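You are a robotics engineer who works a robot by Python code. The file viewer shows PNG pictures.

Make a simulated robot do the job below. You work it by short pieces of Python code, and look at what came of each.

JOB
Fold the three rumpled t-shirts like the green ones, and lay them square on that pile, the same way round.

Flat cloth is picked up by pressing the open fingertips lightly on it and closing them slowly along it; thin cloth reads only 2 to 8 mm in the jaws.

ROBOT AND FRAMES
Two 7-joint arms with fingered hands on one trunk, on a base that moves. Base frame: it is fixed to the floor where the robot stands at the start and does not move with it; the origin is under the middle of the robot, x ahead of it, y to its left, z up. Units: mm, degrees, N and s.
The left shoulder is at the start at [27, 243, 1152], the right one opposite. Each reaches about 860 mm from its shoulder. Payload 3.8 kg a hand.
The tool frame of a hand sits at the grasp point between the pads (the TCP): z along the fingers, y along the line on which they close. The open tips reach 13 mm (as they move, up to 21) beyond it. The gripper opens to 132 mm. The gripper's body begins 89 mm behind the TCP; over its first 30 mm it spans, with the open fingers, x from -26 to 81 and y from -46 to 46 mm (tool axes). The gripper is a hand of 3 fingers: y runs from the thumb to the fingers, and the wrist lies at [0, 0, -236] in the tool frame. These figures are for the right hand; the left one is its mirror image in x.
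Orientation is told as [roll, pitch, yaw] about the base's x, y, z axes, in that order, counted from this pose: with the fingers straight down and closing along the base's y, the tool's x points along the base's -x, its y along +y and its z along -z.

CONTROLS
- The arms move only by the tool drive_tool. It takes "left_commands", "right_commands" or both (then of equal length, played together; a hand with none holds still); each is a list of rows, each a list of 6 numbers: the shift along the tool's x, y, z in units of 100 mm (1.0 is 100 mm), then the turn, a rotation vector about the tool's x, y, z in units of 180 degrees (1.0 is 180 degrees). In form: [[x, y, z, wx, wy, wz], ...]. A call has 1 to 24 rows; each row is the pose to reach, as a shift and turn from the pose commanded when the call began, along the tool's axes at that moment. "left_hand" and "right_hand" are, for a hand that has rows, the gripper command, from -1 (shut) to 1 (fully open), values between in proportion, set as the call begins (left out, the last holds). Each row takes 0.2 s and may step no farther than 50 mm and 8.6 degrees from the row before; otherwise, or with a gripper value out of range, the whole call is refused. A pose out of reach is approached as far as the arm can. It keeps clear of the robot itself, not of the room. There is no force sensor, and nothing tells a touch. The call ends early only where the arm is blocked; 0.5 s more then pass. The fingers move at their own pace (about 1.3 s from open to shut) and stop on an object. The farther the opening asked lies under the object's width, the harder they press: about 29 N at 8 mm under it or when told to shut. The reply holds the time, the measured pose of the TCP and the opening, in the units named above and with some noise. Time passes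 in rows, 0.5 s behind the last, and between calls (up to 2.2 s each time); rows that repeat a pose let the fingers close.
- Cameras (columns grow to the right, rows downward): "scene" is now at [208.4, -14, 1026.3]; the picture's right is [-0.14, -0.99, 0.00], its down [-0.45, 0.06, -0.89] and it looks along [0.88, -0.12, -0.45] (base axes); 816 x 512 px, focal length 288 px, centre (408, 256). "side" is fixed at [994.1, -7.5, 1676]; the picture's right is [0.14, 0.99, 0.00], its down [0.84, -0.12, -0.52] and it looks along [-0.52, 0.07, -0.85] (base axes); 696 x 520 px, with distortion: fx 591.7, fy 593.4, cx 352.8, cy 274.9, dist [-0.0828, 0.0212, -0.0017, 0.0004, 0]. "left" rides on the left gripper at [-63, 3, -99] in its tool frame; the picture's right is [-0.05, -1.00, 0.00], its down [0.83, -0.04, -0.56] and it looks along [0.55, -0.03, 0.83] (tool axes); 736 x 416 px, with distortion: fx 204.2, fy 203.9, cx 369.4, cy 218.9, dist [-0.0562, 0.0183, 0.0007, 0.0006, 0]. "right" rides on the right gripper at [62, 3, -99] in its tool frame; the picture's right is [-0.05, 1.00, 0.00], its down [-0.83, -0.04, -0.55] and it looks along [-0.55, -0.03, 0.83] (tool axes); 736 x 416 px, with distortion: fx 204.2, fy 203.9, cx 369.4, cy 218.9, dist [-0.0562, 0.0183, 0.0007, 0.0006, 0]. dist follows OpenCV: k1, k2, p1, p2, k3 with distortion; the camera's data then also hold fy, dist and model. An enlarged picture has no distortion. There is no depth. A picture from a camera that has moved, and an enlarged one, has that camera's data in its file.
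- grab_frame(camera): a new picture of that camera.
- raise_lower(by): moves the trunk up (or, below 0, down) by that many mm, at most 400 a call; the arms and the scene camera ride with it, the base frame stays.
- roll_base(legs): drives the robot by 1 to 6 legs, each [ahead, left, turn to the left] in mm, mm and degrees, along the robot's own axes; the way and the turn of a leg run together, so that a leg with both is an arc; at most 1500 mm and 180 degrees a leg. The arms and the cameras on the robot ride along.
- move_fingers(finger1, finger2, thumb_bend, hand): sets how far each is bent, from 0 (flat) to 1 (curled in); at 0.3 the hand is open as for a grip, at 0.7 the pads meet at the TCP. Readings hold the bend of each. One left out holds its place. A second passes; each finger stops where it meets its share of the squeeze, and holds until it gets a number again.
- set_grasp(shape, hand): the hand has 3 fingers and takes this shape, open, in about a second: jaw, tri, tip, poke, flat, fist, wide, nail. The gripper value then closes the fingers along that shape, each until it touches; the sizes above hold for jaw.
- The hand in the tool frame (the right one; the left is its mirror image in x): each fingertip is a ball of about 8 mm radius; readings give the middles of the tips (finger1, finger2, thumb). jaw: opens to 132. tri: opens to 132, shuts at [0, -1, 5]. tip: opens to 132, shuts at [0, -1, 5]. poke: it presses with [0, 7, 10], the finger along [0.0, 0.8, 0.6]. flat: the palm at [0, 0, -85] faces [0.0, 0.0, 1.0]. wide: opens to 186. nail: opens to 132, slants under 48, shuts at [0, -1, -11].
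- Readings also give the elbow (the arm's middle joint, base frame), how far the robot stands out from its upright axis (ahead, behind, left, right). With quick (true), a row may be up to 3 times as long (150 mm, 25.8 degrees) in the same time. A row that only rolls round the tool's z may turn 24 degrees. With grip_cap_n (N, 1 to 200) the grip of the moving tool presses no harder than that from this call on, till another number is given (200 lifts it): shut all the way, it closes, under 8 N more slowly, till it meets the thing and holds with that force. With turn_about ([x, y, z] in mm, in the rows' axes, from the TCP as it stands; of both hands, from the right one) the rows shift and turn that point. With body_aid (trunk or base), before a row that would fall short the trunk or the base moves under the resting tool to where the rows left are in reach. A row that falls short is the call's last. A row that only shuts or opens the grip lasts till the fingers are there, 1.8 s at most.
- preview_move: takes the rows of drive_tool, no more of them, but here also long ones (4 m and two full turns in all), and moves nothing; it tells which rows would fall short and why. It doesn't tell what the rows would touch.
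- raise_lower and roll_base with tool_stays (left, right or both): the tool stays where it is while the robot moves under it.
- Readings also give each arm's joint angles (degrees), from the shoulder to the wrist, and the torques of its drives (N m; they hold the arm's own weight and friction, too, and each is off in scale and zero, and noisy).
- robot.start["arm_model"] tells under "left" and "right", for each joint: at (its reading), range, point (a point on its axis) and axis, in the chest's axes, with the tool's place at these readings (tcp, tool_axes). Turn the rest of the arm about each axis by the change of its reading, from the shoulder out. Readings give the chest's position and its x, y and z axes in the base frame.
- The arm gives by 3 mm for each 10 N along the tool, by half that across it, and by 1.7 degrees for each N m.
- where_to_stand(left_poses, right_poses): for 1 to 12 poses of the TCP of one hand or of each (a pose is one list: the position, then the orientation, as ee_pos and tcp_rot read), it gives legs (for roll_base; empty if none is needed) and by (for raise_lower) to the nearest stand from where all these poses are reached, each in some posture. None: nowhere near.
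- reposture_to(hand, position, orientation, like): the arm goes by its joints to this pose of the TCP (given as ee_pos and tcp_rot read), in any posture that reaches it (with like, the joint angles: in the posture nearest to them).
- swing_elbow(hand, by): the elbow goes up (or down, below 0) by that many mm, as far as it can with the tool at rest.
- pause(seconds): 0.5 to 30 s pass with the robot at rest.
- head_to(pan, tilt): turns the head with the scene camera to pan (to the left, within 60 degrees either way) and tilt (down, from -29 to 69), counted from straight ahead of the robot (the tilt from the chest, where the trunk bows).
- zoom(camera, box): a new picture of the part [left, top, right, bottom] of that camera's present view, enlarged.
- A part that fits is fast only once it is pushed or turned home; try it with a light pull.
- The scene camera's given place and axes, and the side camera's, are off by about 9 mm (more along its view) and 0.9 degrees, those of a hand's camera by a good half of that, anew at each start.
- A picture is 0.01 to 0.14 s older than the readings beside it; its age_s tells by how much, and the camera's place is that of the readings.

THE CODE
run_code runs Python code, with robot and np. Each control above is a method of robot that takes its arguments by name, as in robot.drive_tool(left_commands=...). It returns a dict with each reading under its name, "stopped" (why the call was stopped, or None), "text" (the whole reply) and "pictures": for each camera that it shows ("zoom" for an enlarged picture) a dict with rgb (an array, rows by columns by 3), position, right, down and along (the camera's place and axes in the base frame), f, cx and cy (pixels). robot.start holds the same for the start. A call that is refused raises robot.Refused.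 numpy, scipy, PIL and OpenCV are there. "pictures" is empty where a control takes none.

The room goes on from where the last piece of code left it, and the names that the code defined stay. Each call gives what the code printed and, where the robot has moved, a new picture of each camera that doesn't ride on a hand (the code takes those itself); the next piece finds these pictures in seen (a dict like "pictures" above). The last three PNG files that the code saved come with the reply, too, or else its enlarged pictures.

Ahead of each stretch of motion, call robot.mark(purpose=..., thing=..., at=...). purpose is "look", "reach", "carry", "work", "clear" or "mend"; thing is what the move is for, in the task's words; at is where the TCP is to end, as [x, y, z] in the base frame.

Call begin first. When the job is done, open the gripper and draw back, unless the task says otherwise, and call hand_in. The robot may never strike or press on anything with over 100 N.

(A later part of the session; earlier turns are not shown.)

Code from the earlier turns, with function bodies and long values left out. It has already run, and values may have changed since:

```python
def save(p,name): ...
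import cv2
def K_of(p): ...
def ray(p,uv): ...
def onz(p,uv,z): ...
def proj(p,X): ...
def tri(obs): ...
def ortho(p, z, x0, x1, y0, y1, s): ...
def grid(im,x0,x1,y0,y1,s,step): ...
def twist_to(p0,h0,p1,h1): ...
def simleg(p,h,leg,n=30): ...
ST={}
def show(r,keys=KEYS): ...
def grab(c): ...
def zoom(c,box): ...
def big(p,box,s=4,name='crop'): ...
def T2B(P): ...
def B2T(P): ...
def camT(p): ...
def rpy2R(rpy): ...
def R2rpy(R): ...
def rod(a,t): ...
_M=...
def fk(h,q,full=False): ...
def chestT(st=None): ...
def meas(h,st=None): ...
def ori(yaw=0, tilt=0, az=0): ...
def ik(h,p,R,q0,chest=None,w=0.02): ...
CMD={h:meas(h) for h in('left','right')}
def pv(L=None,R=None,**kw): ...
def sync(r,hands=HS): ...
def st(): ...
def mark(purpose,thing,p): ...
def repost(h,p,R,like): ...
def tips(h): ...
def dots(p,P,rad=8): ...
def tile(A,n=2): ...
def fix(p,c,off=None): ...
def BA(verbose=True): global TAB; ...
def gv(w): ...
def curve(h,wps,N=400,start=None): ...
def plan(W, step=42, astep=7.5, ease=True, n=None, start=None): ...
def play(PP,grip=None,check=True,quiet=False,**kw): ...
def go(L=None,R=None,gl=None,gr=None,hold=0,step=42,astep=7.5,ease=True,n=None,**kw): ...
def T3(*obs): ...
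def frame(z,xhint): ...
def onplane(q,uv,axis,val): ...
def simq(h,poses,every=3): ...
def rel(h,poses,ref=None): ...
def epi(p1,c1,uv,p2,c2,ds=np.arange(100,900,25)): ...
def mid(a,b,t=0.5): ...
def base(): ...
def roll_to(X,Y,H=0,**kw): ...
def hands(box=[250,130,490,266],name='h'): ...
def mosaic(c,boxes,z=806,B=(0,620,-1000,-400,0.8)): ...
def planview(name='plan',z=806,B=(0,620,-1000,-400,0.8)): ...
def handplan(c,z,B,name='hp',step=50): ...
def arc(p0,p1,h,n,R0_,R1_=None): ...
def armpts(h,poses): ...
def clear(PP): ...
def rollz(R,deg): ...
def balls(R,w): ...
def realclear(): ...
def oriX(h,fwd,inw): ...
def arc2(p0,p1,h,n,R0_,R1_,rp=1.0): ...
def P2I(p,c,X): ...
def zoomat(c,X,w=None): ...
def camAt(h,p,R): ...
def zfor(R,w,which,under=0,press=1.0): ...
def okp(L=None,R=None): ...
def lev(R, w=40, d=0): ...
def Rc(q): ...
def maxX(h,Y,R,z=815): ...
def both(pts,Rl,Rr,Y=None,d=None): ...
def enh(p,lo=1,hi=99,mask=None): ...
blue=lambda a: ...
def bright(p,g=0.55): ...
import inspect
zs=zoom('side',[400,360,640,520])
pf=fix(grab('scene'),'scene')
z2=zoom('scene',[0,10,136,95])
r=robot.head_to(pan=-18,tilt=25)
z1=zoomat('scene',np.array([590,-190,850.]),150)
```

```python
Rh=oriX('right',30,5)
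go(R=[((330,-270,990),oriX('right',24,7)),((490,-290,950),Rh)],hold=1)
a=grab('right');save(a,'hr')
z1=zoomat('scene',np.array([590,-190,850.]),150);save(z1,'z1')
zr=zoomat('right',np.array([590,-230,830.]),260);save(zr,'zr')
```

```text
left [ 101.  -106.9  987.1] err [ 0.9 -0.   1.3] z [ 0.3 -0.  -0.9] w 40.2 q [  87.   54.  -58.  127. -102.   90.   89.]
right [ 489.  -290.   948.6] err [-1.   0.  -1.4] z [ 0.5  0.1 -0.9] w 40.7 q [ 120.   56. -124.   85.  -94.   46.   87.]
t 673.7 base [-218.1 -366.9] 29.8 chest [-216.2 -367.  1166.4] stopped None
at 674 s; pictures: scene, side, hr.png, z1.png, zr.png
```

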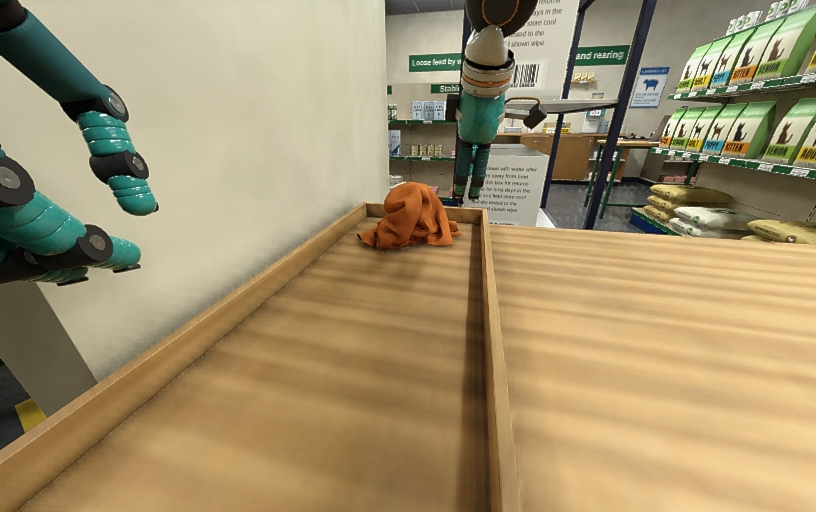

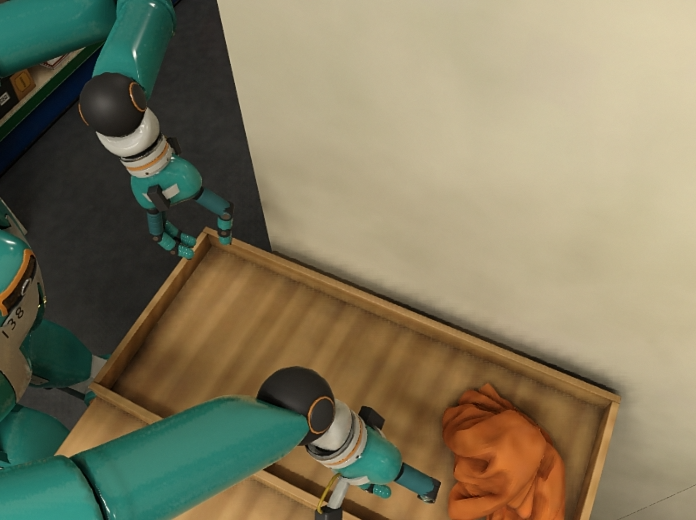

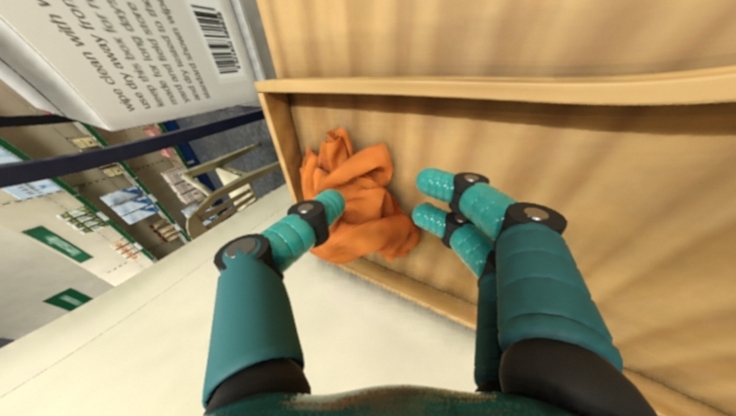

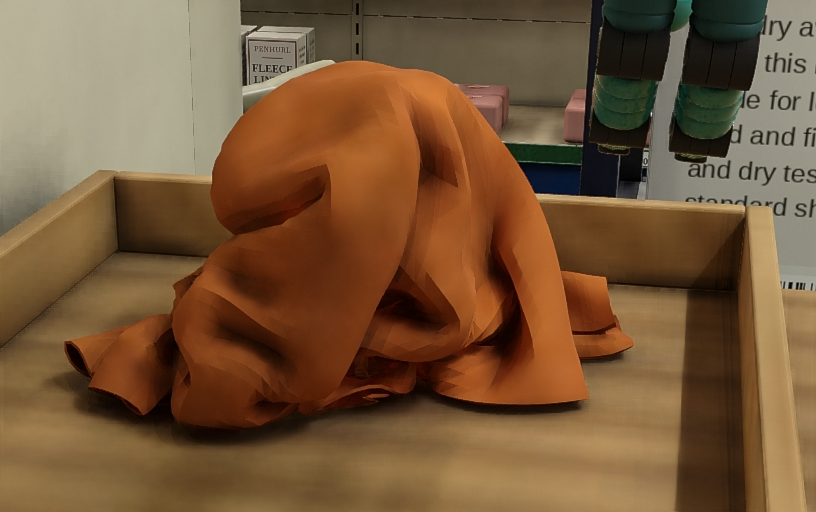

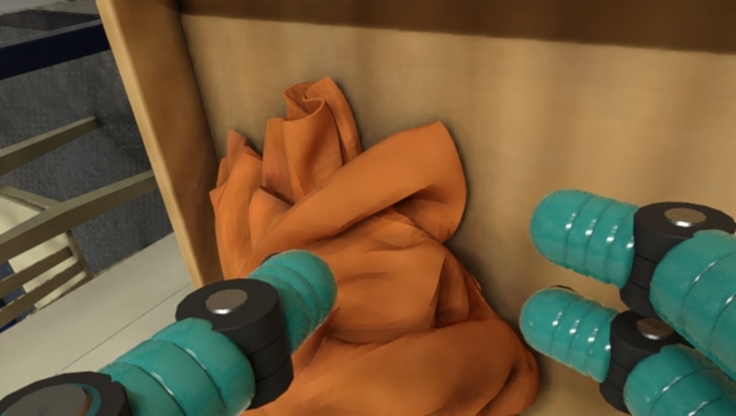

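```python
za=zoom('scene',[405,190,475,255]);save({'rgb':enh(za) if not isinstance(enh(za),dict) else enh(za)['rgb']},'za')
zb=zoom('right',[290,115,420,215]);save(zb,'zb')
zc=zoom('side',[430,440,560,520]);save(zc,'zc')
print(T3((z1,'scene',(590,400)),(zr,'right',(440,122))))
print(T3((z1,'scene',(633,343)),(zr,'right',(330,77))))
print(T3((z1,'scene',(420,378)),(zr,'right',(440,243))))
```

```text
(array([ 565.2, -268.7,  802.7]), [1.4, 1.2])
(array([ 623.6, -283.2,  806.3]), [2.9, 2.6])
(array([ 565.5, -202.3,  804.9]), [7.8, 5.8])
at 674 s; pictures: za.png, zb.png, zc.png
```

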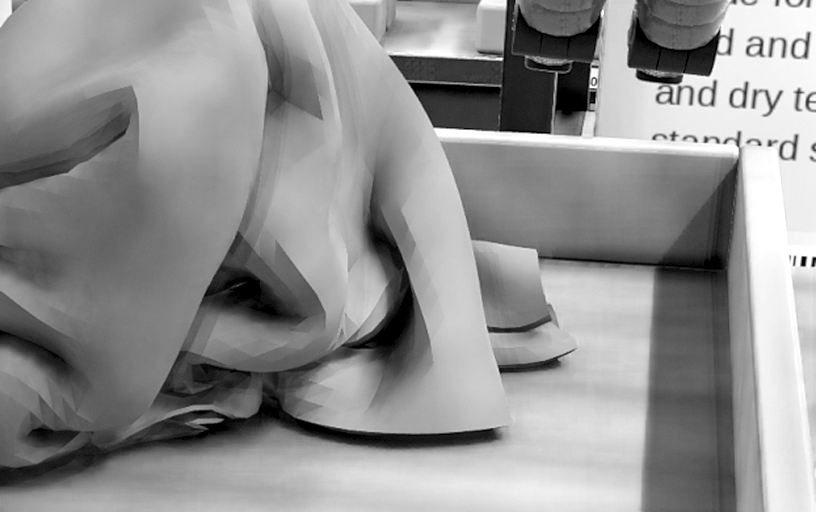

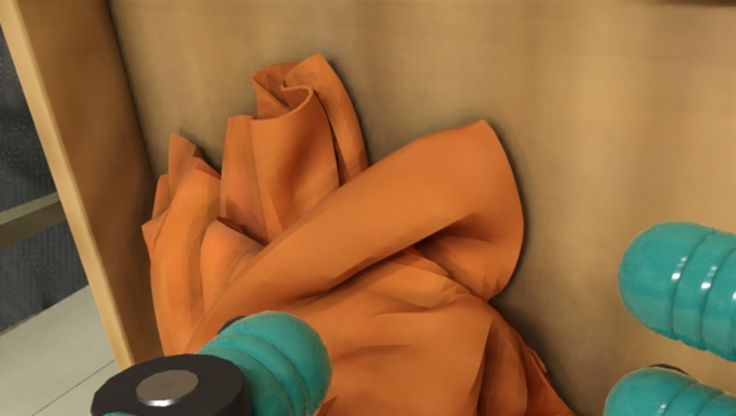

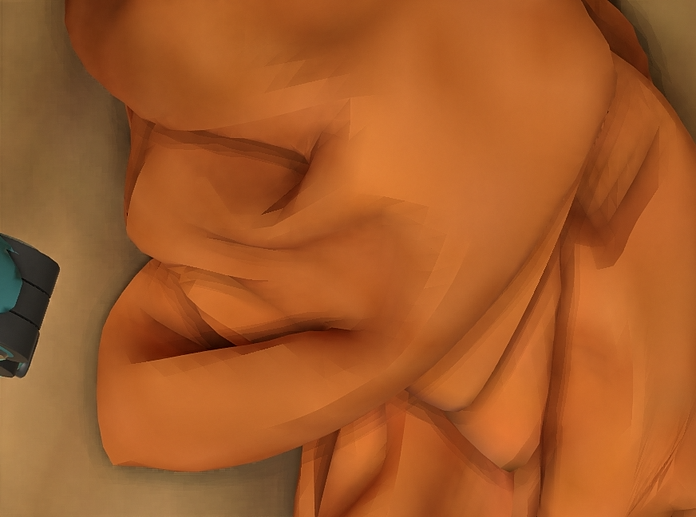

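```python
def curvematch(A,ptsA,B,ptsB):
    from scipy.interpolate import interp1d
    pb=np.array(ptsB,float);t=np.arange(len(pb));f=interp1d(t,pb,axis=0);out=[]
    for u in ptsA:
        best=None
        for s in np.linspace(0,len(pb)-1,200):
            X,e=T3((A[0],A[1],u),(B[0],B[1],tuple(f(s))))
            if best is None or sum(e)<best[0]: best=(sum(e),X,s)
        out.append(best[1]);print(u,best[1],round(best[0],1),round(best[2],2))
    return np.array(out)
eA=[(510,425),(495,365),(480,290),(468,220),(445,150),(410,85),(375,25)]
eS=[(115,466),(200,471),(300,447),(400,395),(480,330),(540,250)]
eR=[(484,120),(420,138),(360,175),(300,222),(250,265),(210,310)]
print('scene-side');E1=curvematch((za,'scene'),eA,(zc,'side'),eS)
print('scene-right');E2=curvematch((za,'scene'),eA,(zb,'right'),eR)
print('side-right');E3=curvematch((zc,'side'),eS,(zb,'right'),eR)
print('inner')
iA=[(432,345),(415,280),(400,240),(378,200)]
iS=[(130,363),(200,352),(260,340),(340,328)]
iR=[(485,210),(420,243),(370,265),(320,293)]
curvematch((za,'scene'),iA,(zc,'side'),iS);curvematch((zc,'side'),iS,(zb,'right'),iR)
```

```text
scene-side
(510, 425) [ 572.1 -266.8  800.6] 0.3 0.4
(495, 365) [ 587.5 -260.9  812.2] 0.8 1.18
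(480, 290) [ 598.6 -254.7  830.2] 0.4 1.78
(468, 220) [ 605.5 -249.8  848.4] 0.6 2.24
(445, 150) [ 613.6 -241.7  866. ] 0.3 2.79
(410, 85) [ 621.4 -230.2  882.2] 0.3 3.47
(375, 25) [ 627.1 -218.9  897.6] 1.0 4.15
scene-right
(510, 425) [ 572.1 -266.7  800.7] 0.3 0.25
(495, 365) [ 589.1 -260.8  811.6] 0.5 1.23
(480, 290) [ 598.4 -254.7  830.3] 0.2 2.14
(468, 220) [ 603.1 -249.9  849.2] 0.4 2.89
(445, 150) [ 610.5 -242.   866.9] 0.4 3.87
(410, 85) [ 618.3 -230.6  882.9] 1.2 5.0
(375, 25) [ 614.1 -227.4  893.7] 67.2 5.0
side-right
(115, 466) [ 562.2 -274.5  822. ] 0.2 0.33
(200, 471) [ 585.4 -260.2  793.2] 0.2 0.63
(300, 447) [ 603.4 -250.9  828.9] 0.4 2.29
(400, 395) [ 618.  -236.1  862.9] 0.2 4.02
(480, 330) [ 631.8 -217.1  870.1] 21.7 5.0
(540, 250) [ 646.2 -195.5  855.4] 82.8 5.0
inner
(432, 345) [ 563.7 -244.9  825.7] 0.3 0.45
(415, 280) [ 576.6 -238.3  839.4] 0.4 1.42
(400, 240) [ 586.5 -232.8  847.4] 0.4 2.17
(378, 200) [ 600.4 -224.8  854.3] 1.0 3.0
(130, 363) [ 552.5 -263.4  886.3] 0.4 1.91
(200, 352) [ 574.6 -232.7  799.1] 0.2 0.3
(260, 340) [ 580.8 -241.7  874.7] 0.6 3.0
(340, 328) [ 600.8 -224.2  850.9] 1.1 3.0
at 674 s; pictures: none, as the robot has not moved
```

```python
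zt=np.array([0.47,0.35,-0.81]);zt/=np.linalg.norm(zt)
yv=np.array([-0.62,0.78,0.03]);yv-=zt*(yv@zt);yv/=np.linalg.norm(yv)
Rg=np.c_[np.cross(yv,zt),yv,zt];print(Rg.round(2))
pg=np.array([581,-250,829.])
print(pg+balls(Rg,45),'cam',pg+Rg@np.array([62,3,-99]),pg+Rg@np.array([85,3,-95]))
W=[(pg-zt*75+np.array([0,0,10]),Rg),(pg-zt*35,Rg)]
PP=plan({'right':W+[(pg,Rg)]});pv(R=PP['right']);simq('right',PP['right'])
im=za['rgb'].copy();im2=zc['rgb'].copy();im3=zb['rgb'].copy()
for b in pg+balls(Rg,45):
    for I,p_,c in((im,za,'scene'),(im2,zc,'side'),(im3,zb,'right')):
        u=P2I(p_,c,b);u2=P2I(p_,c,b+np.array([0,0,8.]) if c=='scene' else b+np.array([8.,0,0]));cv2.circle(I,tuple(int(x) for x in u),int(np.linalg.norm(np.array(u)-u2)),(0,255,255),2)
save({'rgb':im},'a');save({'rgb':im2},'b');save({'rgb':im3},'c')
```

```text
[[-0.7 -0.6  0.5]
 [-0.5  0.8  0.3]
 [-0.6 -0.  -0.8]]
[[ 557.2 -229.8  817.8]
 [ 572.7 -218.   831.8]
 [ 601.9 -273.7  825.9]] cam [ 492.7 -312.7  872.9] [ 479.7 -322.5  856.1]
every row is in reach
r 0 [ 119.   57. -124.   85.  -94.   45.   89.] 0
r 3 [ 117.   59. -122.   83.  -90.   40.  102.] 0
r 6 [ 111.   59. -121.   77.  -87.   32.  115.] 0
r 9 [ 102.   54. -118.   65.  -81.   24.  120.] 0
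r 11 [  92.   44. -110.   46.  -70.   26.  104.] 0
at 674 s; pictures: scene, side, a.png, b.png, c.png
```

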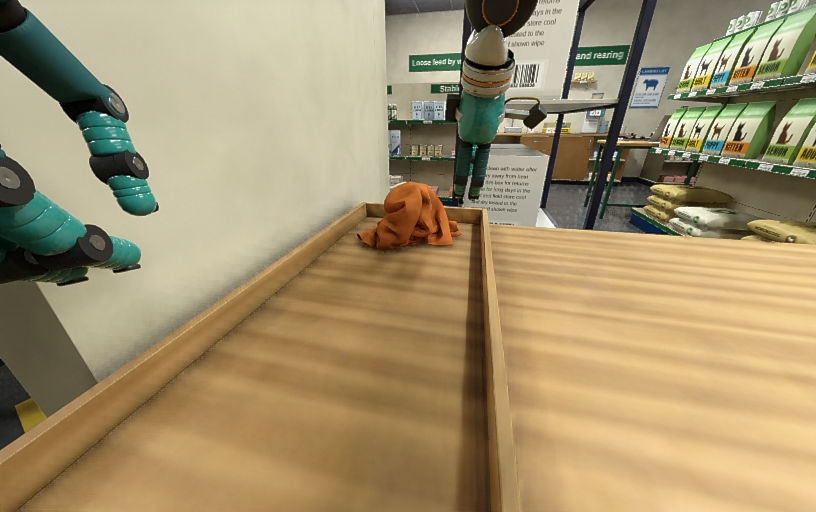

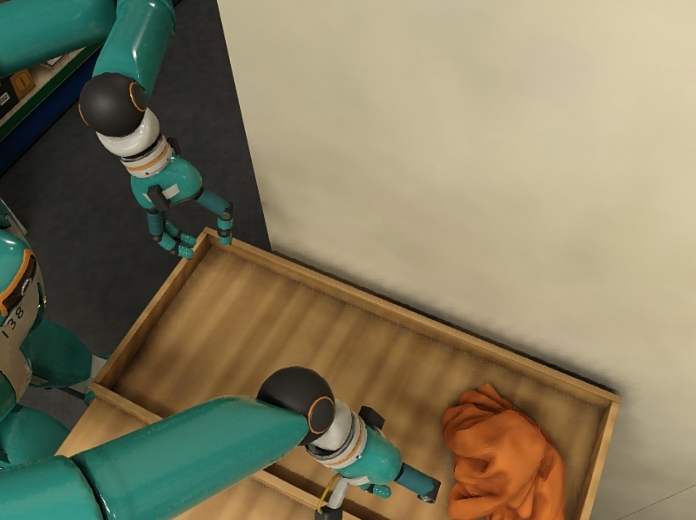

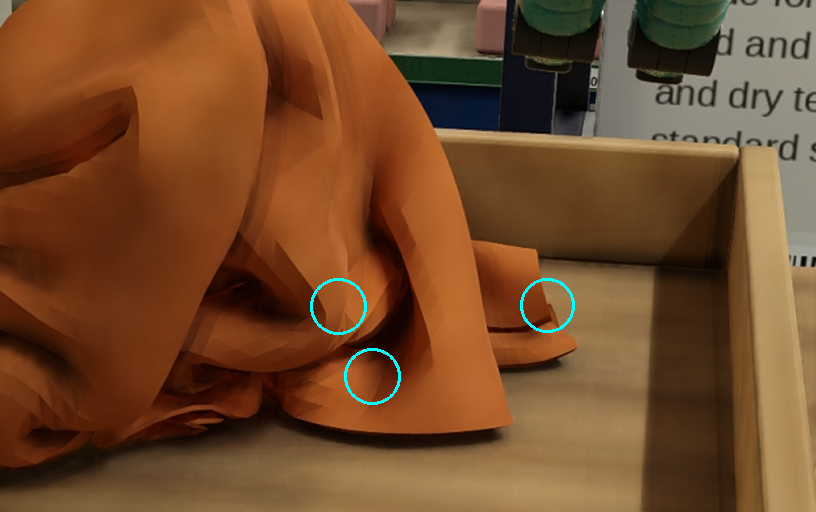

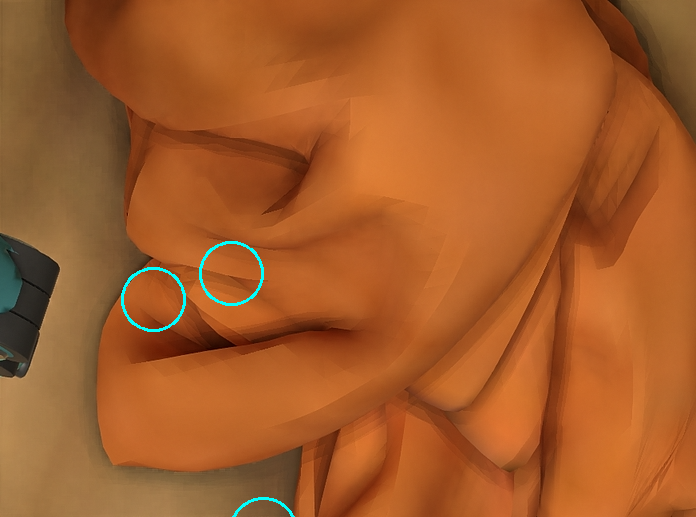

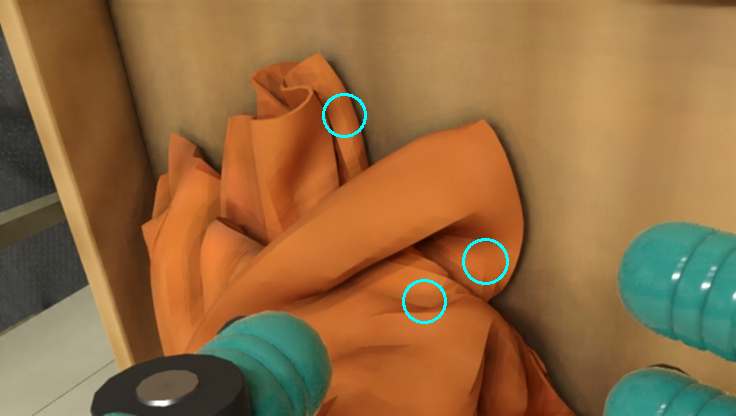

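```python
zt=np.array([0.45,0.22,-0.865]);zt/=np.linalg.norm(zt)
yv=np.array([-0.62,0.78,0.08]);yv-=zt*(yv@zt);yv/=np.linalg.norm(yv)
Rg=np.c_[np.cross(yv,zt),yv,zt]
pg=np.array([582,-251,827.])
print(pg+balls(Rg,38),'cam',pg+Rg@np.array([62,3,-99]),pg+Rg@np.array([85,3,-95]))
W=[(pg-zt*80+np.array([-5,-5,10]),Rg),(pg-zt*38,Rg)]
PP=plan({'right':W+[(pg,Rg)]});pv(R=PP['right'])
mark('reach','orange t-shirt',pg)
go(R=W,gr=38,hold=1)
zr=zoom('right',[260,110,480,290]);save(zr,'zr')
za=zoom('scene',[405,190,475,255]);save(za,'za')
```

```text
[[ 561.  -233.5  814.7]
 [ 577.9 -221.3  826.6]
 [ 599.2 -273.4  825.6]] cam [ 492.1 -301.8  881.7] [ 477.7 -312.7  866.9]
every row is in reach
left [ 101.2 -106.7  986.8] err [1.  0.1 1. ] z [ 0.3 -0.  -0.9] w 40.2 q [  86.   53.  -58.  127. -102.   89.   89.]
right [ 565.6 -262.   861.2] err [ 0.7 -2.6  1.3] z [ 0.5  0.2 -0.9] w 37.6 q [  98.   46. -113.   52.  -78.   36.  116.]
t 676.6 base [-218.1 -366.9] 29.8 chest [-216.4 -366.9 1168.1] stopped None
at 677 s; pictures: scene, side, zr.png, za.png
```

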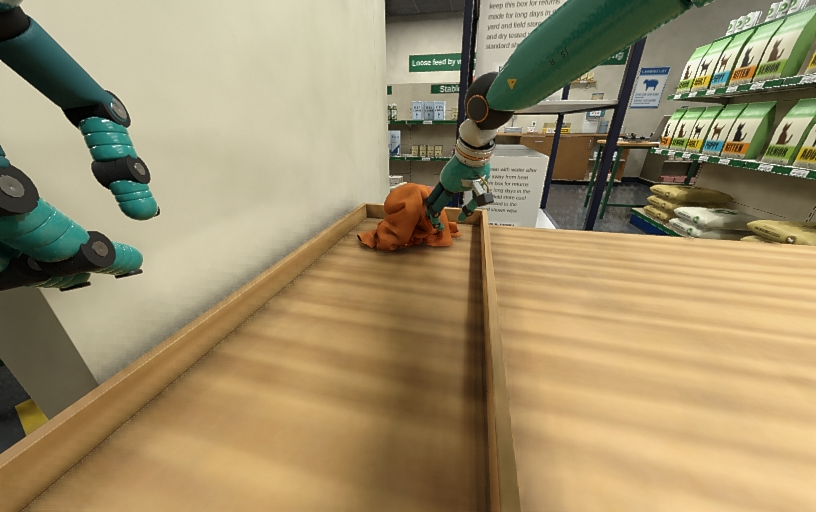

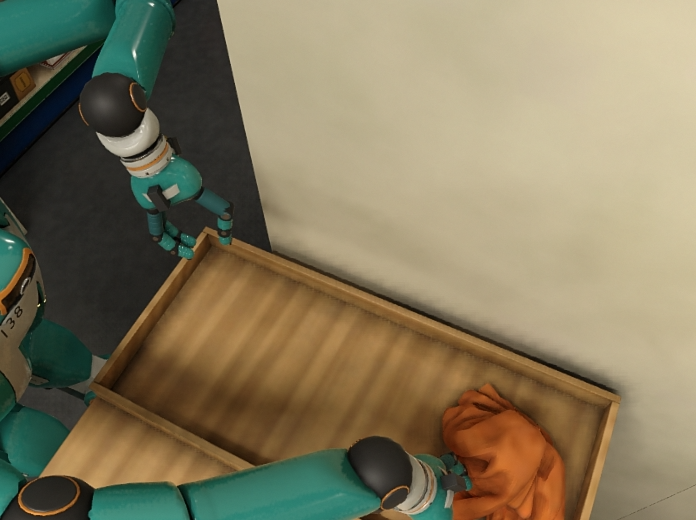

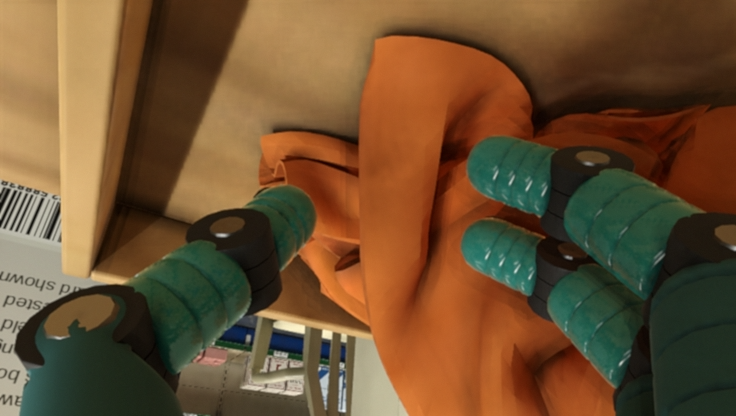

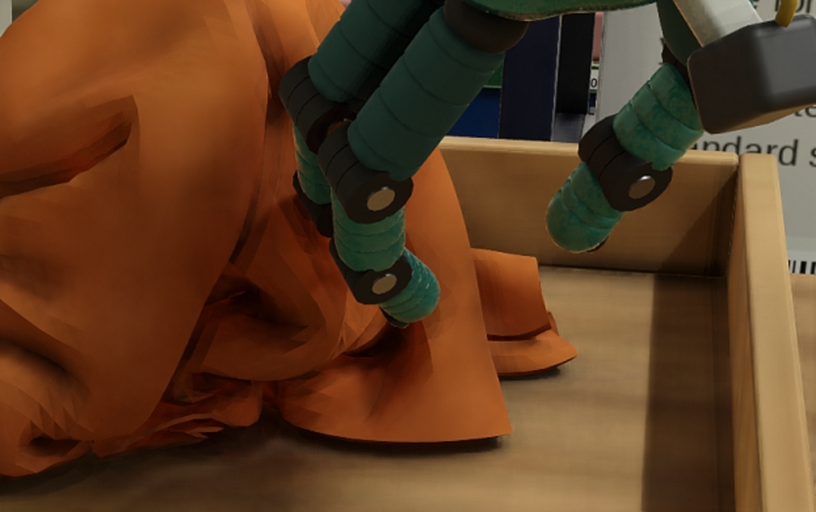

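```python
go(R=[(pg+np.array([1,1,0]),Rg)],n=3,hold=1,quiet=True)
print(tips('right'))
zr=zoom('right',[260,110,480,290]);save(zr,'zr0')
go(R=[(pg+np.array([2,0,-1]),Rg)],gr=0,n=3,hold=3,grip_cap_n=7)
zr=zoom('right',[260,110,480,290]);save(zr,'zr')
za=zoom('scene',[405,190,475,255]);save(za,'za')
```

```text
[[ 560.7 -233.5  813.4]
 [ 576.9 -221.5  826.1]
 [ 598.4 -274.   825.2]]
left [ 101.1 -106.8  986.9] err [0.9 0.  1.1] z [ 0.3 -0.  -0.9] w 40.2 q [  86.   53.  -58.  127. -102.   89.   89.]
right [ 583.6 -252.5  825.2] err [-0.4 -1.5 -0.8] z [ 0.5  0.2 -0.9] w 0.1 q [  91.   37. -107.   33.  -72.   38.  103.]
t 681.1 base [-218.1 -366.9] 29.8 chest [-216.6 -367.  1168.1] stopped None
at 681 s; pictures: scene, side, zr0.png, zr.png, za.png
```

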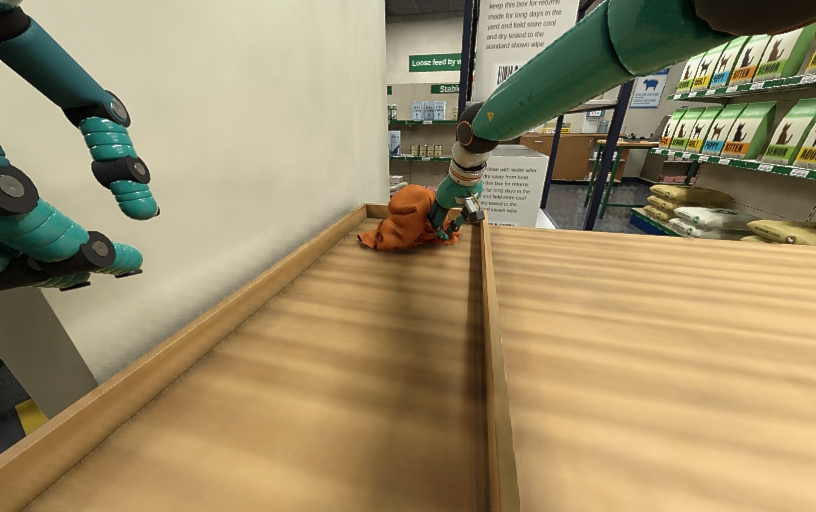

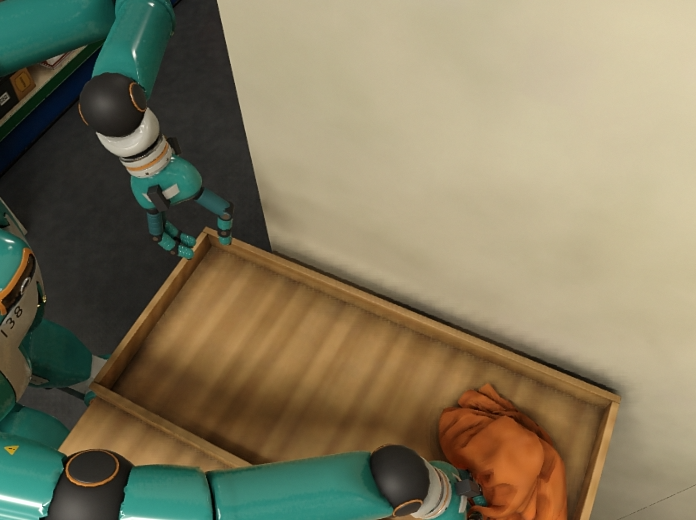

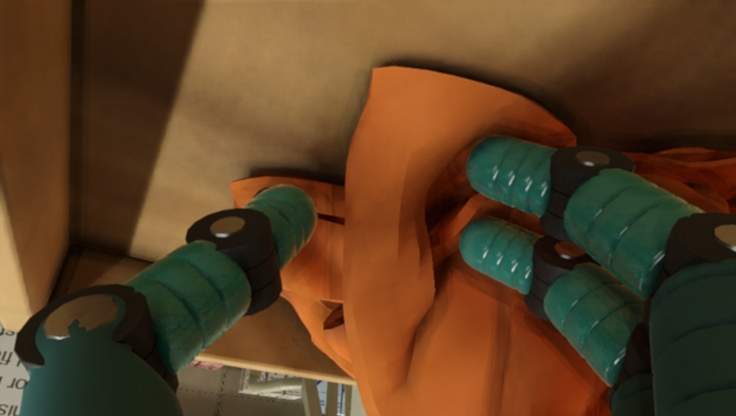

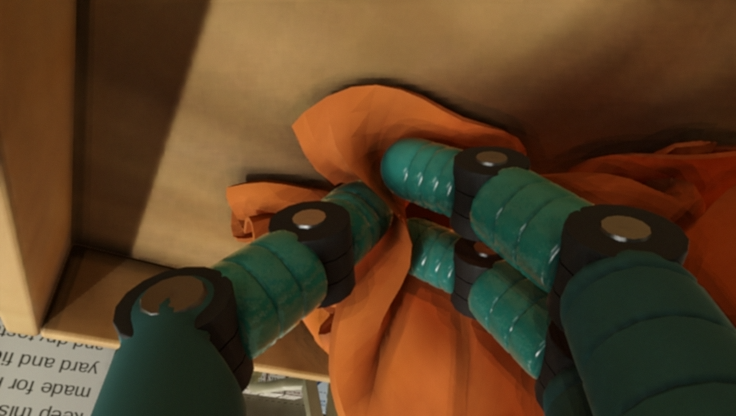

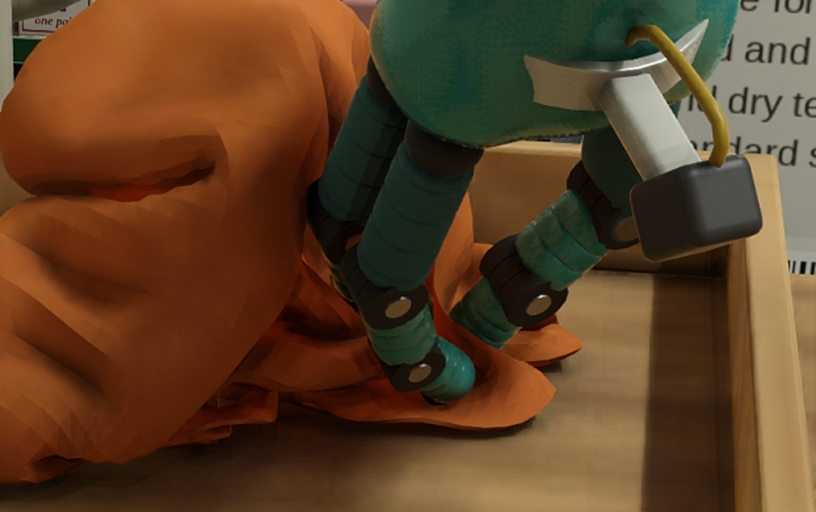

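```python
mark('carry','orange t-shirt',(195,-740,1480))
go(R=[((568,-258,865),Rg),((545,-255,955),Rg)],step=25,hold=1,grip_cap_n=14)
zr=zoom('right',[240,100,500,310]);save(zr,'zr')
za=zoomat('scene',np.array([570,-220,900.]),170);save(za,'za')
```

```text
left [ 101.1 -106.9  986.7] err [ 1.  -0.1  0.9] z [ 0.3 -0.  -0.9] w 40.2 q [  86.   53.  -58.  127. -102.   89.   89.]
right [ 546.2 -257.2  955.8] err [ 1.2 -2.2  0.8] z [ 0.5  0.2 -0.9] w 0.1 q [ 110.   52. -115.   64.  -79.   43.  121.]
t 683.0 base [-218.1 -366.9] 29.8 chest [-216.9 -366.8 1167.6] stopped None
at 684 s; pictures: scene, side, zr.png, za.png
```

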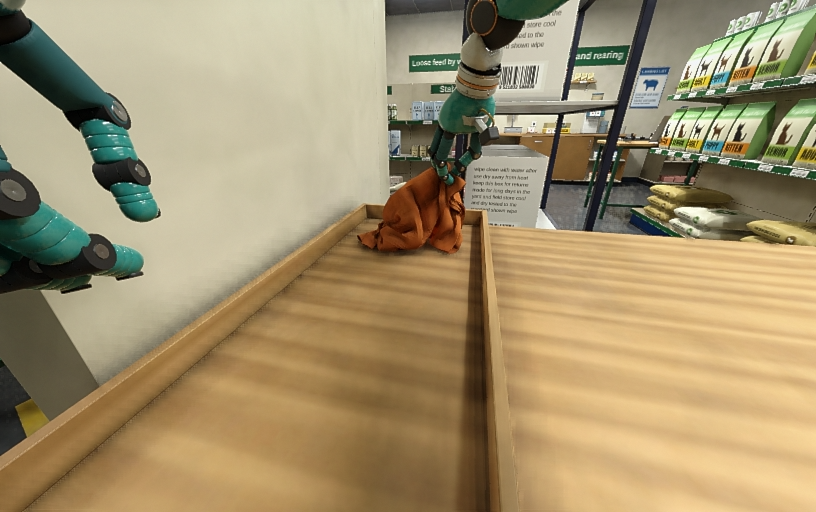

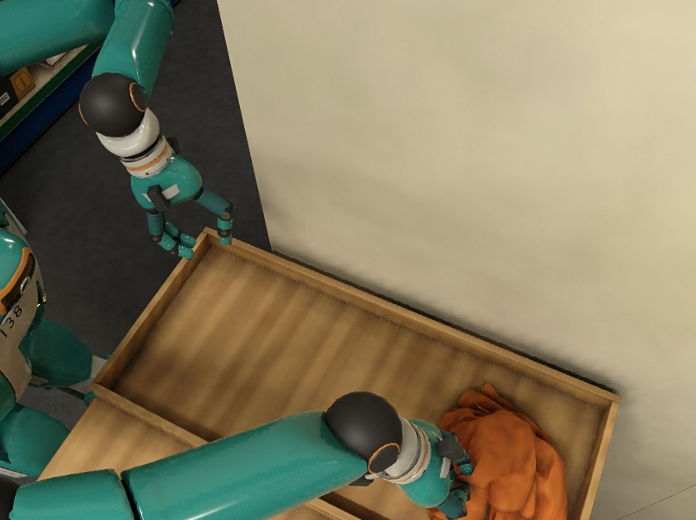

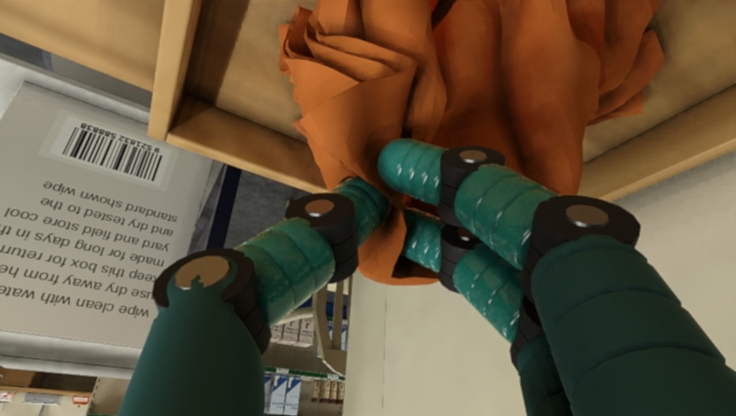

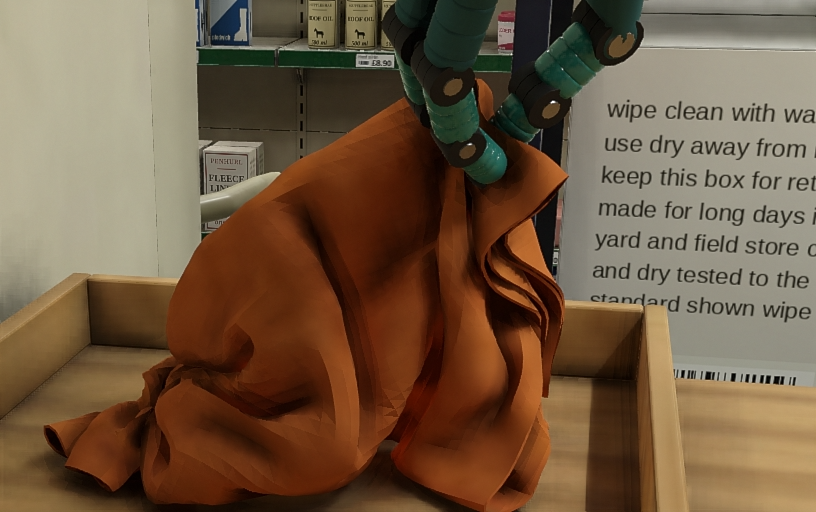

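```python
R1=ori(120,55,35)
W=[((520,-250,1100),mid(Rg,R1,0.3)),((470,-245,1270),mid(Rg,R1,0.65)),((400,-240,1410),mid(Rg,R1,0.92)),((340,-235,1490),R1)]
PP=plan({'right':W},step=36);pv(R=PP['right']);simq('right',PP['right'])
play(PP)
r=robot.head_to(pan=-15,tilt=-12);sync(r,())
zs=zoom('side',[150,150,696,520]);save(zs,'zs')
```

```text
every row is in reach
r 0 [ 112.   53. -115.   66.  -80.   43.  120.] 0
r 3 [ 124.   59. -116.   76.  -86.   48.  111.] 0
r 6 [ 134.   63. -115.   82.  -87.   53.   96.] 0
r 9 [ 142.   66. -111.   84.  -86.   59.   79.] 0
r 12 [ 150.   66. -107.   82.  -83.   65.   62.] 0
r 15 [ 156.   64. -101.   76.  -79.   73.   48.] 0
r 17 [159.  61. -99.  72. -77.  77.  44.] 0
left [ 101.4 -106.7  986.5] err [1.2 0.1 0.7] z [ 0.3 -0.  -0.9] w 40.2 q [  86.   53.  -58.  127. -102.   90.   89.]
right [ 339.8 -234.6 1490.3] err [-0.2  0.4  0.3] z [ 0.7  0.5 -0.6] w 0.1 q [156.  62. -92.  72. -81.  81.  45.]
t 688.4 base [-218.1 -366.9] 29.8 chest [-214.4 -367.3 1167.2] stopped None
at 691 s; pictures: scene, side, zs.png
```

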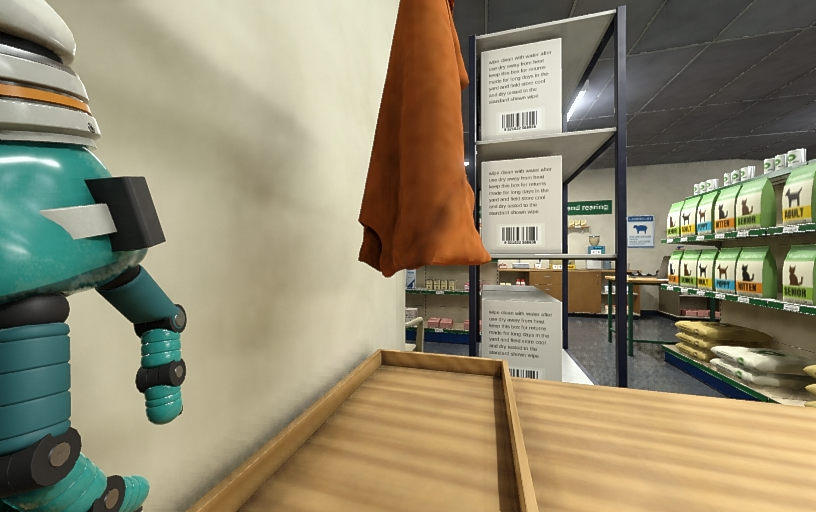

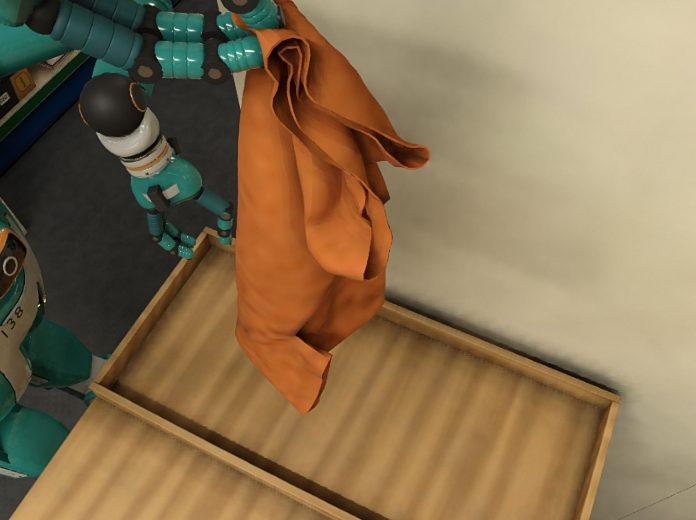

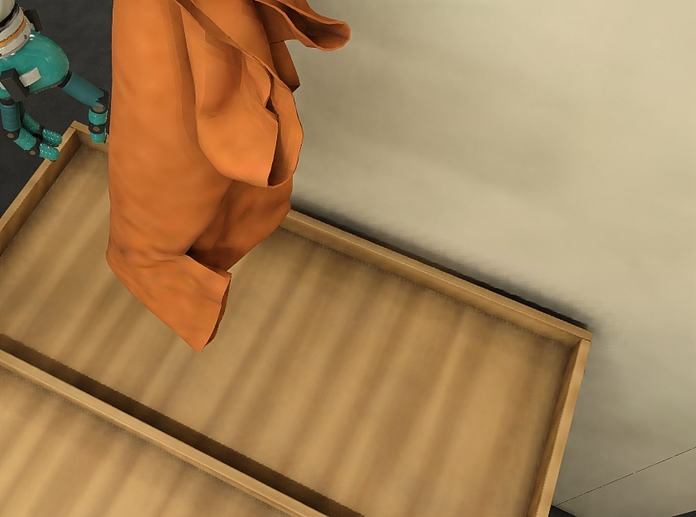

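```python
za=zoom('scene',[320,150,530,290]);save(za,'za')
zc=zoom('side',[200,0,470,200]);save(zc,'zc')
a=grab('left');b=grab('right')
save({'rgb':np.vstack([a['rgb'],b['rgb']])},'hc')
```

```text
at 692 s; pictures: za.png, zc.png, hc.png
```

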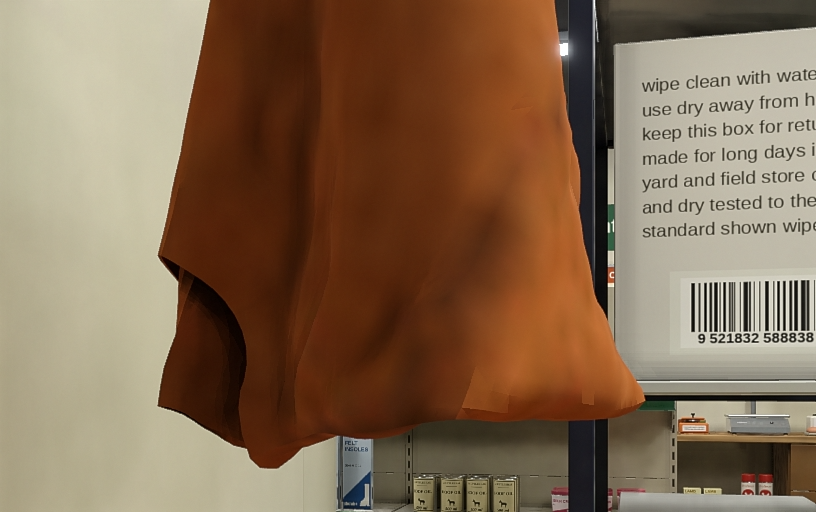

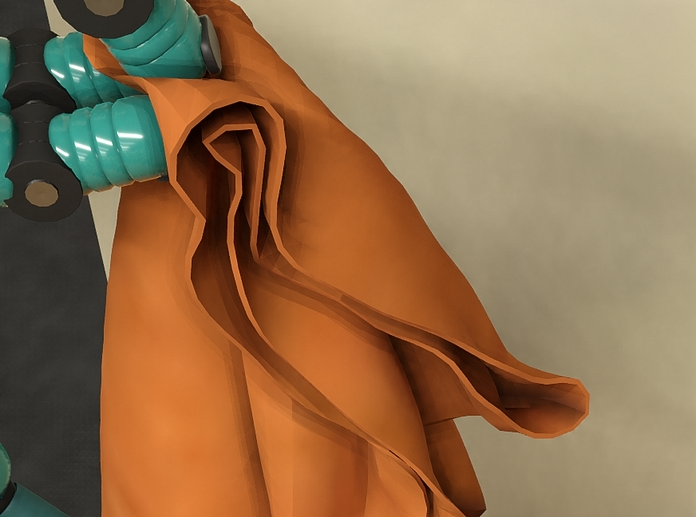

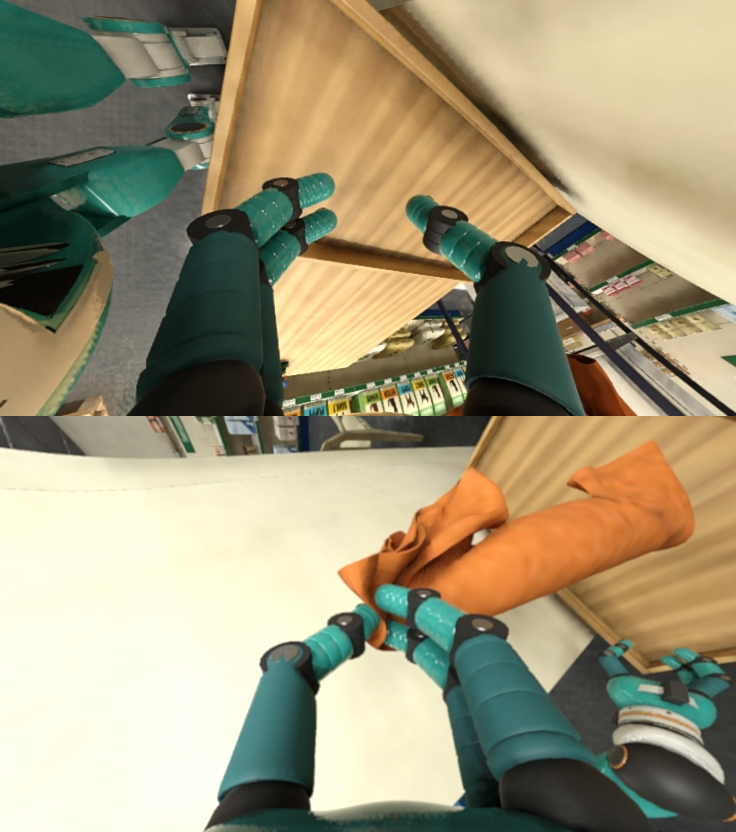

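```python
sc=grab('scene');sd=grab('side');rc=grab('right')
print('cuff/shoulder corner',T3((za,'scene',(645,400)),(sd,'side',(307,414)),(rc,'right',(655,25))))
print('underarm corner',T3((sd,'side',(331,354)),(rc,'right',(570,65))))
print('armpit',T3((sd,'side',(298,337)),(rc,'right',(600,80))))
print('neck tip',T3((za,'scene',(270,467)),(sd,'side',(237,333))))
print('shoulder',T3((za,'scene',(465,417)),(sd,'side',(256,368))))
zr=zoom('right',[520,0,736,150]);save(zr,'zr')
zc=zoom('side',[220,270,420,420]);save(zc,'zc')
print(_M['right']['rg'],_M['left']['rg'])
```

```text
cuff/shoulder corner (array([ 372.4, -294.1, 1087.1]), [2.3, 2.1, 2.0])
underarm corner (array([ 387.1, -261.5, 1192.7]), [0.0, 0.0])
armpit (array([ 352.5, -263. , 1195.6]), [2.8, 4.1])
neck tip (array([ 238.7, -217.6, 1062.7]), [74.2, 16.0])
shoulder (array([ 290.5, -255. , 1077.5]), [46.6, 12.3])
[[ -66.  170.]
 [ -23.  147.]
 [-147.  147.]
 [   2.  144.]
 [-164.  164.]
 [-115.  115.]
 [-172.  172.]] [[ -66.  170.]
 [ -23.  147.]
 [-147.  147.]
 [   2.  144.]
 [-164.  164.]
 [-115.  115.]
 [-172.  172.]]
at 692 s; pictures: zr.png, zc.png
```

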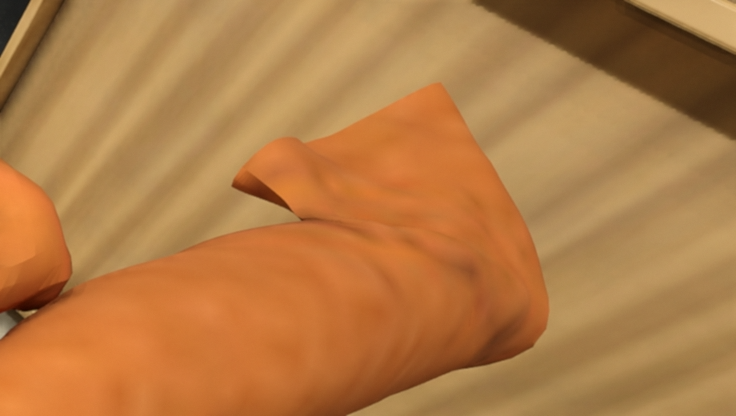

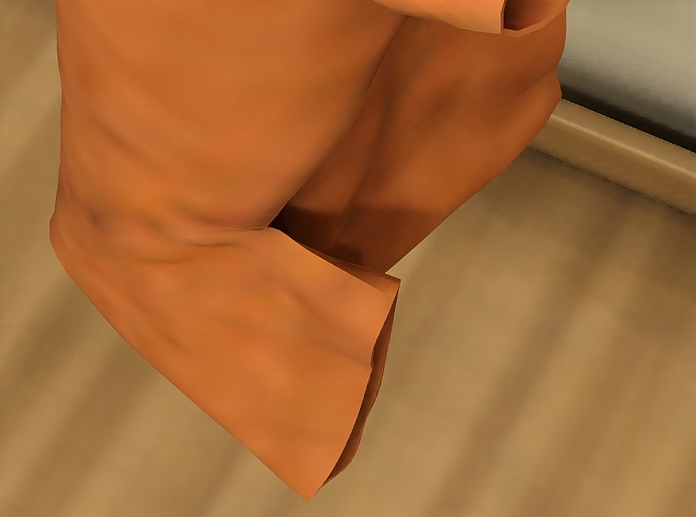

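```python
roll_to(-345,-692,0)
r=robot.head_to(pan=0,tilt=-15);sync(r,())
RH=ori(255,50,10)
Rnow=CMD['right'][1];print(CMD['right'][0])
WR=[((205,-830,1490),ori(145,50,6)),((200,-800,1495),ori(200,50,8)),((200,-770,1500),RH)]
RLp=ori(-65,105,-65)
pl=np.array([219,-706,1112.])-RLp[:,2]*110
WL=[((70,-560,1020),ori(40,45,-20)),((110,-560,1060),ori(-15,80,-45)),(pl,RLp)]
PP=plan({'left':WL,'right':WR},astep=8.2)
print(len(PP['left']));pv(L=PP['left'][::2],R=PP['right'][::2]);simq('left',PP['left']);simq('right',PP['right']);clear(PP)
```

```text
[]
left [  61.2 -622.2  987.3] err [0. 0. 0.] z [ 0.3 -0.1 -0.9] w 40.2 q [  86.   53.  -58.  127. -102.   90.   89.]
right [ 207.4 -850.7 1489.4] err [0. 0. 0.] z [ 0.8  0.1 -0.6] w 0.1 q [156.  62. -92.  72. -81.  81.  45.]
t 695.2 base [-341.8 -688.7] 0.4 chest [-342.  -691.1 1168. ] stopped None
[ 207.4 -850.7 1489.4]
22
left hand would fall short: row 4, 5, 6, 7, 8, 9, 10, 11 (row 4: joint 4, 6 at its end (1 is at the shoulder); short by 9.0 mm and 11.0 degrees; another posture of the arm reaches the last pose; with body_aid the robot looks for a place from which the rows are in reach)
l 0 [  87.   54.  -59.  129. -103.   90.   87.] 0
l 3 [  86.   63.  -60.  141. -114.   87.   71.] 0
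l 6 [  51.   41.  -21.  141. -137.  112.   25.] 40
l 9 [  32.   13.   -1.  141. -154.  108.  -30.] 74
l 12 [  22.   28.    2.  141. -136.   73.  -46.] 42
l 15 [  19.   34.    3.  135. -115.   48.  -77.] 0
l 18 [  23.   34.   -2.  122.  -90.   37. -117.] 0
l 21 [  30.   23.   -0.  107.  -73.   47. -150.] 0
r 0 [156.  62. -92.  72. -81.  81.  40.] 0
r 3 [156.  60. -91.  68. -79.  83.  16.] 0
r 6 [156.  57. -90.  64. -78.  86.  -8.] 0
r 9 [155.  55. -89.  64. -79.  86. -30.] 0
r 12 [155.  54. -88.  63. -79.  87. -52.] 0
r 15 [155.  52. -87.  61. -79.  87. -75.] 0
r 18 [155.  50. -85.  59. -79.  87. -99.] 0
r 21 [ 154.   48.  -84.   57.  -80.   88. -119.] 0
arm axis distance [441, 454, 469, 484, 499, 514, 525, 530, 526, 522, 518, 514, 510, 506, 503, 496, 487, 478, 469, 459, 451, 447]
at 697 s; pictures: scene, side
```

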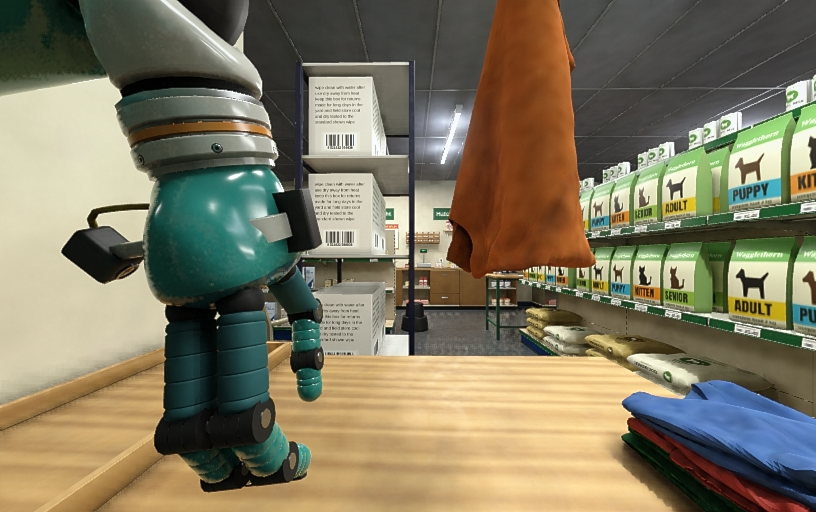

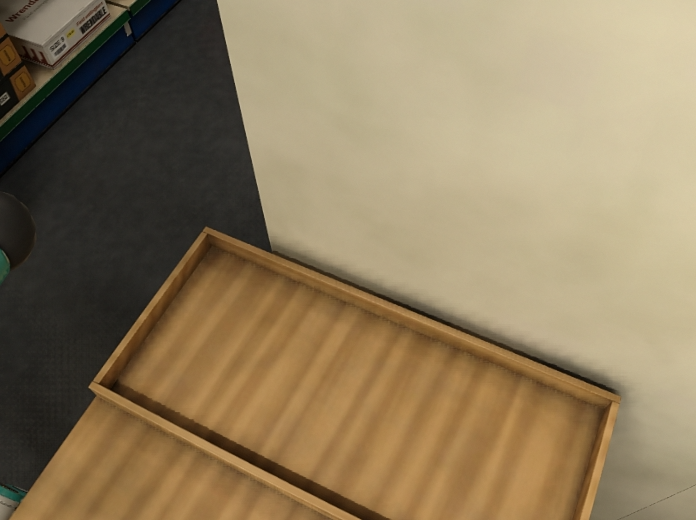

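```python
WR=[((210,-830,1490),ori(145,50,6)),((220,-800,1495),ori(200,50,8)),((225,-780,1500),RH)]
RLp=ori(-65,100,-65)
pl=np.array([244,-716,1112.])-RLp[:,2]*110
WL=[((140,-570,1020),ori(40,35,-35)),((185,-570,1060),ori(-15,68,-58)),(pl,RLp)]
PP=plan({'left':WL,'right':WR},astep=8.2)
print(pl,len(PP['left']));pv(L=PP['left'],R=PP['right']);simq('left',PP['left'])
```

```text
[ 198.2 -617.8 1092.9] 22
every row is in reach
l 0 [  87.   54.  -58.  127. -103.   89.   85.] 0
l 3 [  83.   63.  -56.  128. -107.   81.   57.] 0
l 6 [  80.   69.  -54.  126. -108.   71.   30.] 0
l 9 [  72.   75.  -51.  127. -112.   52.    7.] 0
l 12 [  67.   79.  -51.  122. -102.   29.  -27.] 0
l 15 [ 56.  76. -44. 116. -74.  18. -78.] 0
l 18 [  41.   58.  -25.  112.  -68.   21. -117.] 0
l 21 [  37.   37.  -12.  105.  -65.   36. -148.] 0
at 700 s; pictures: scene, side
```

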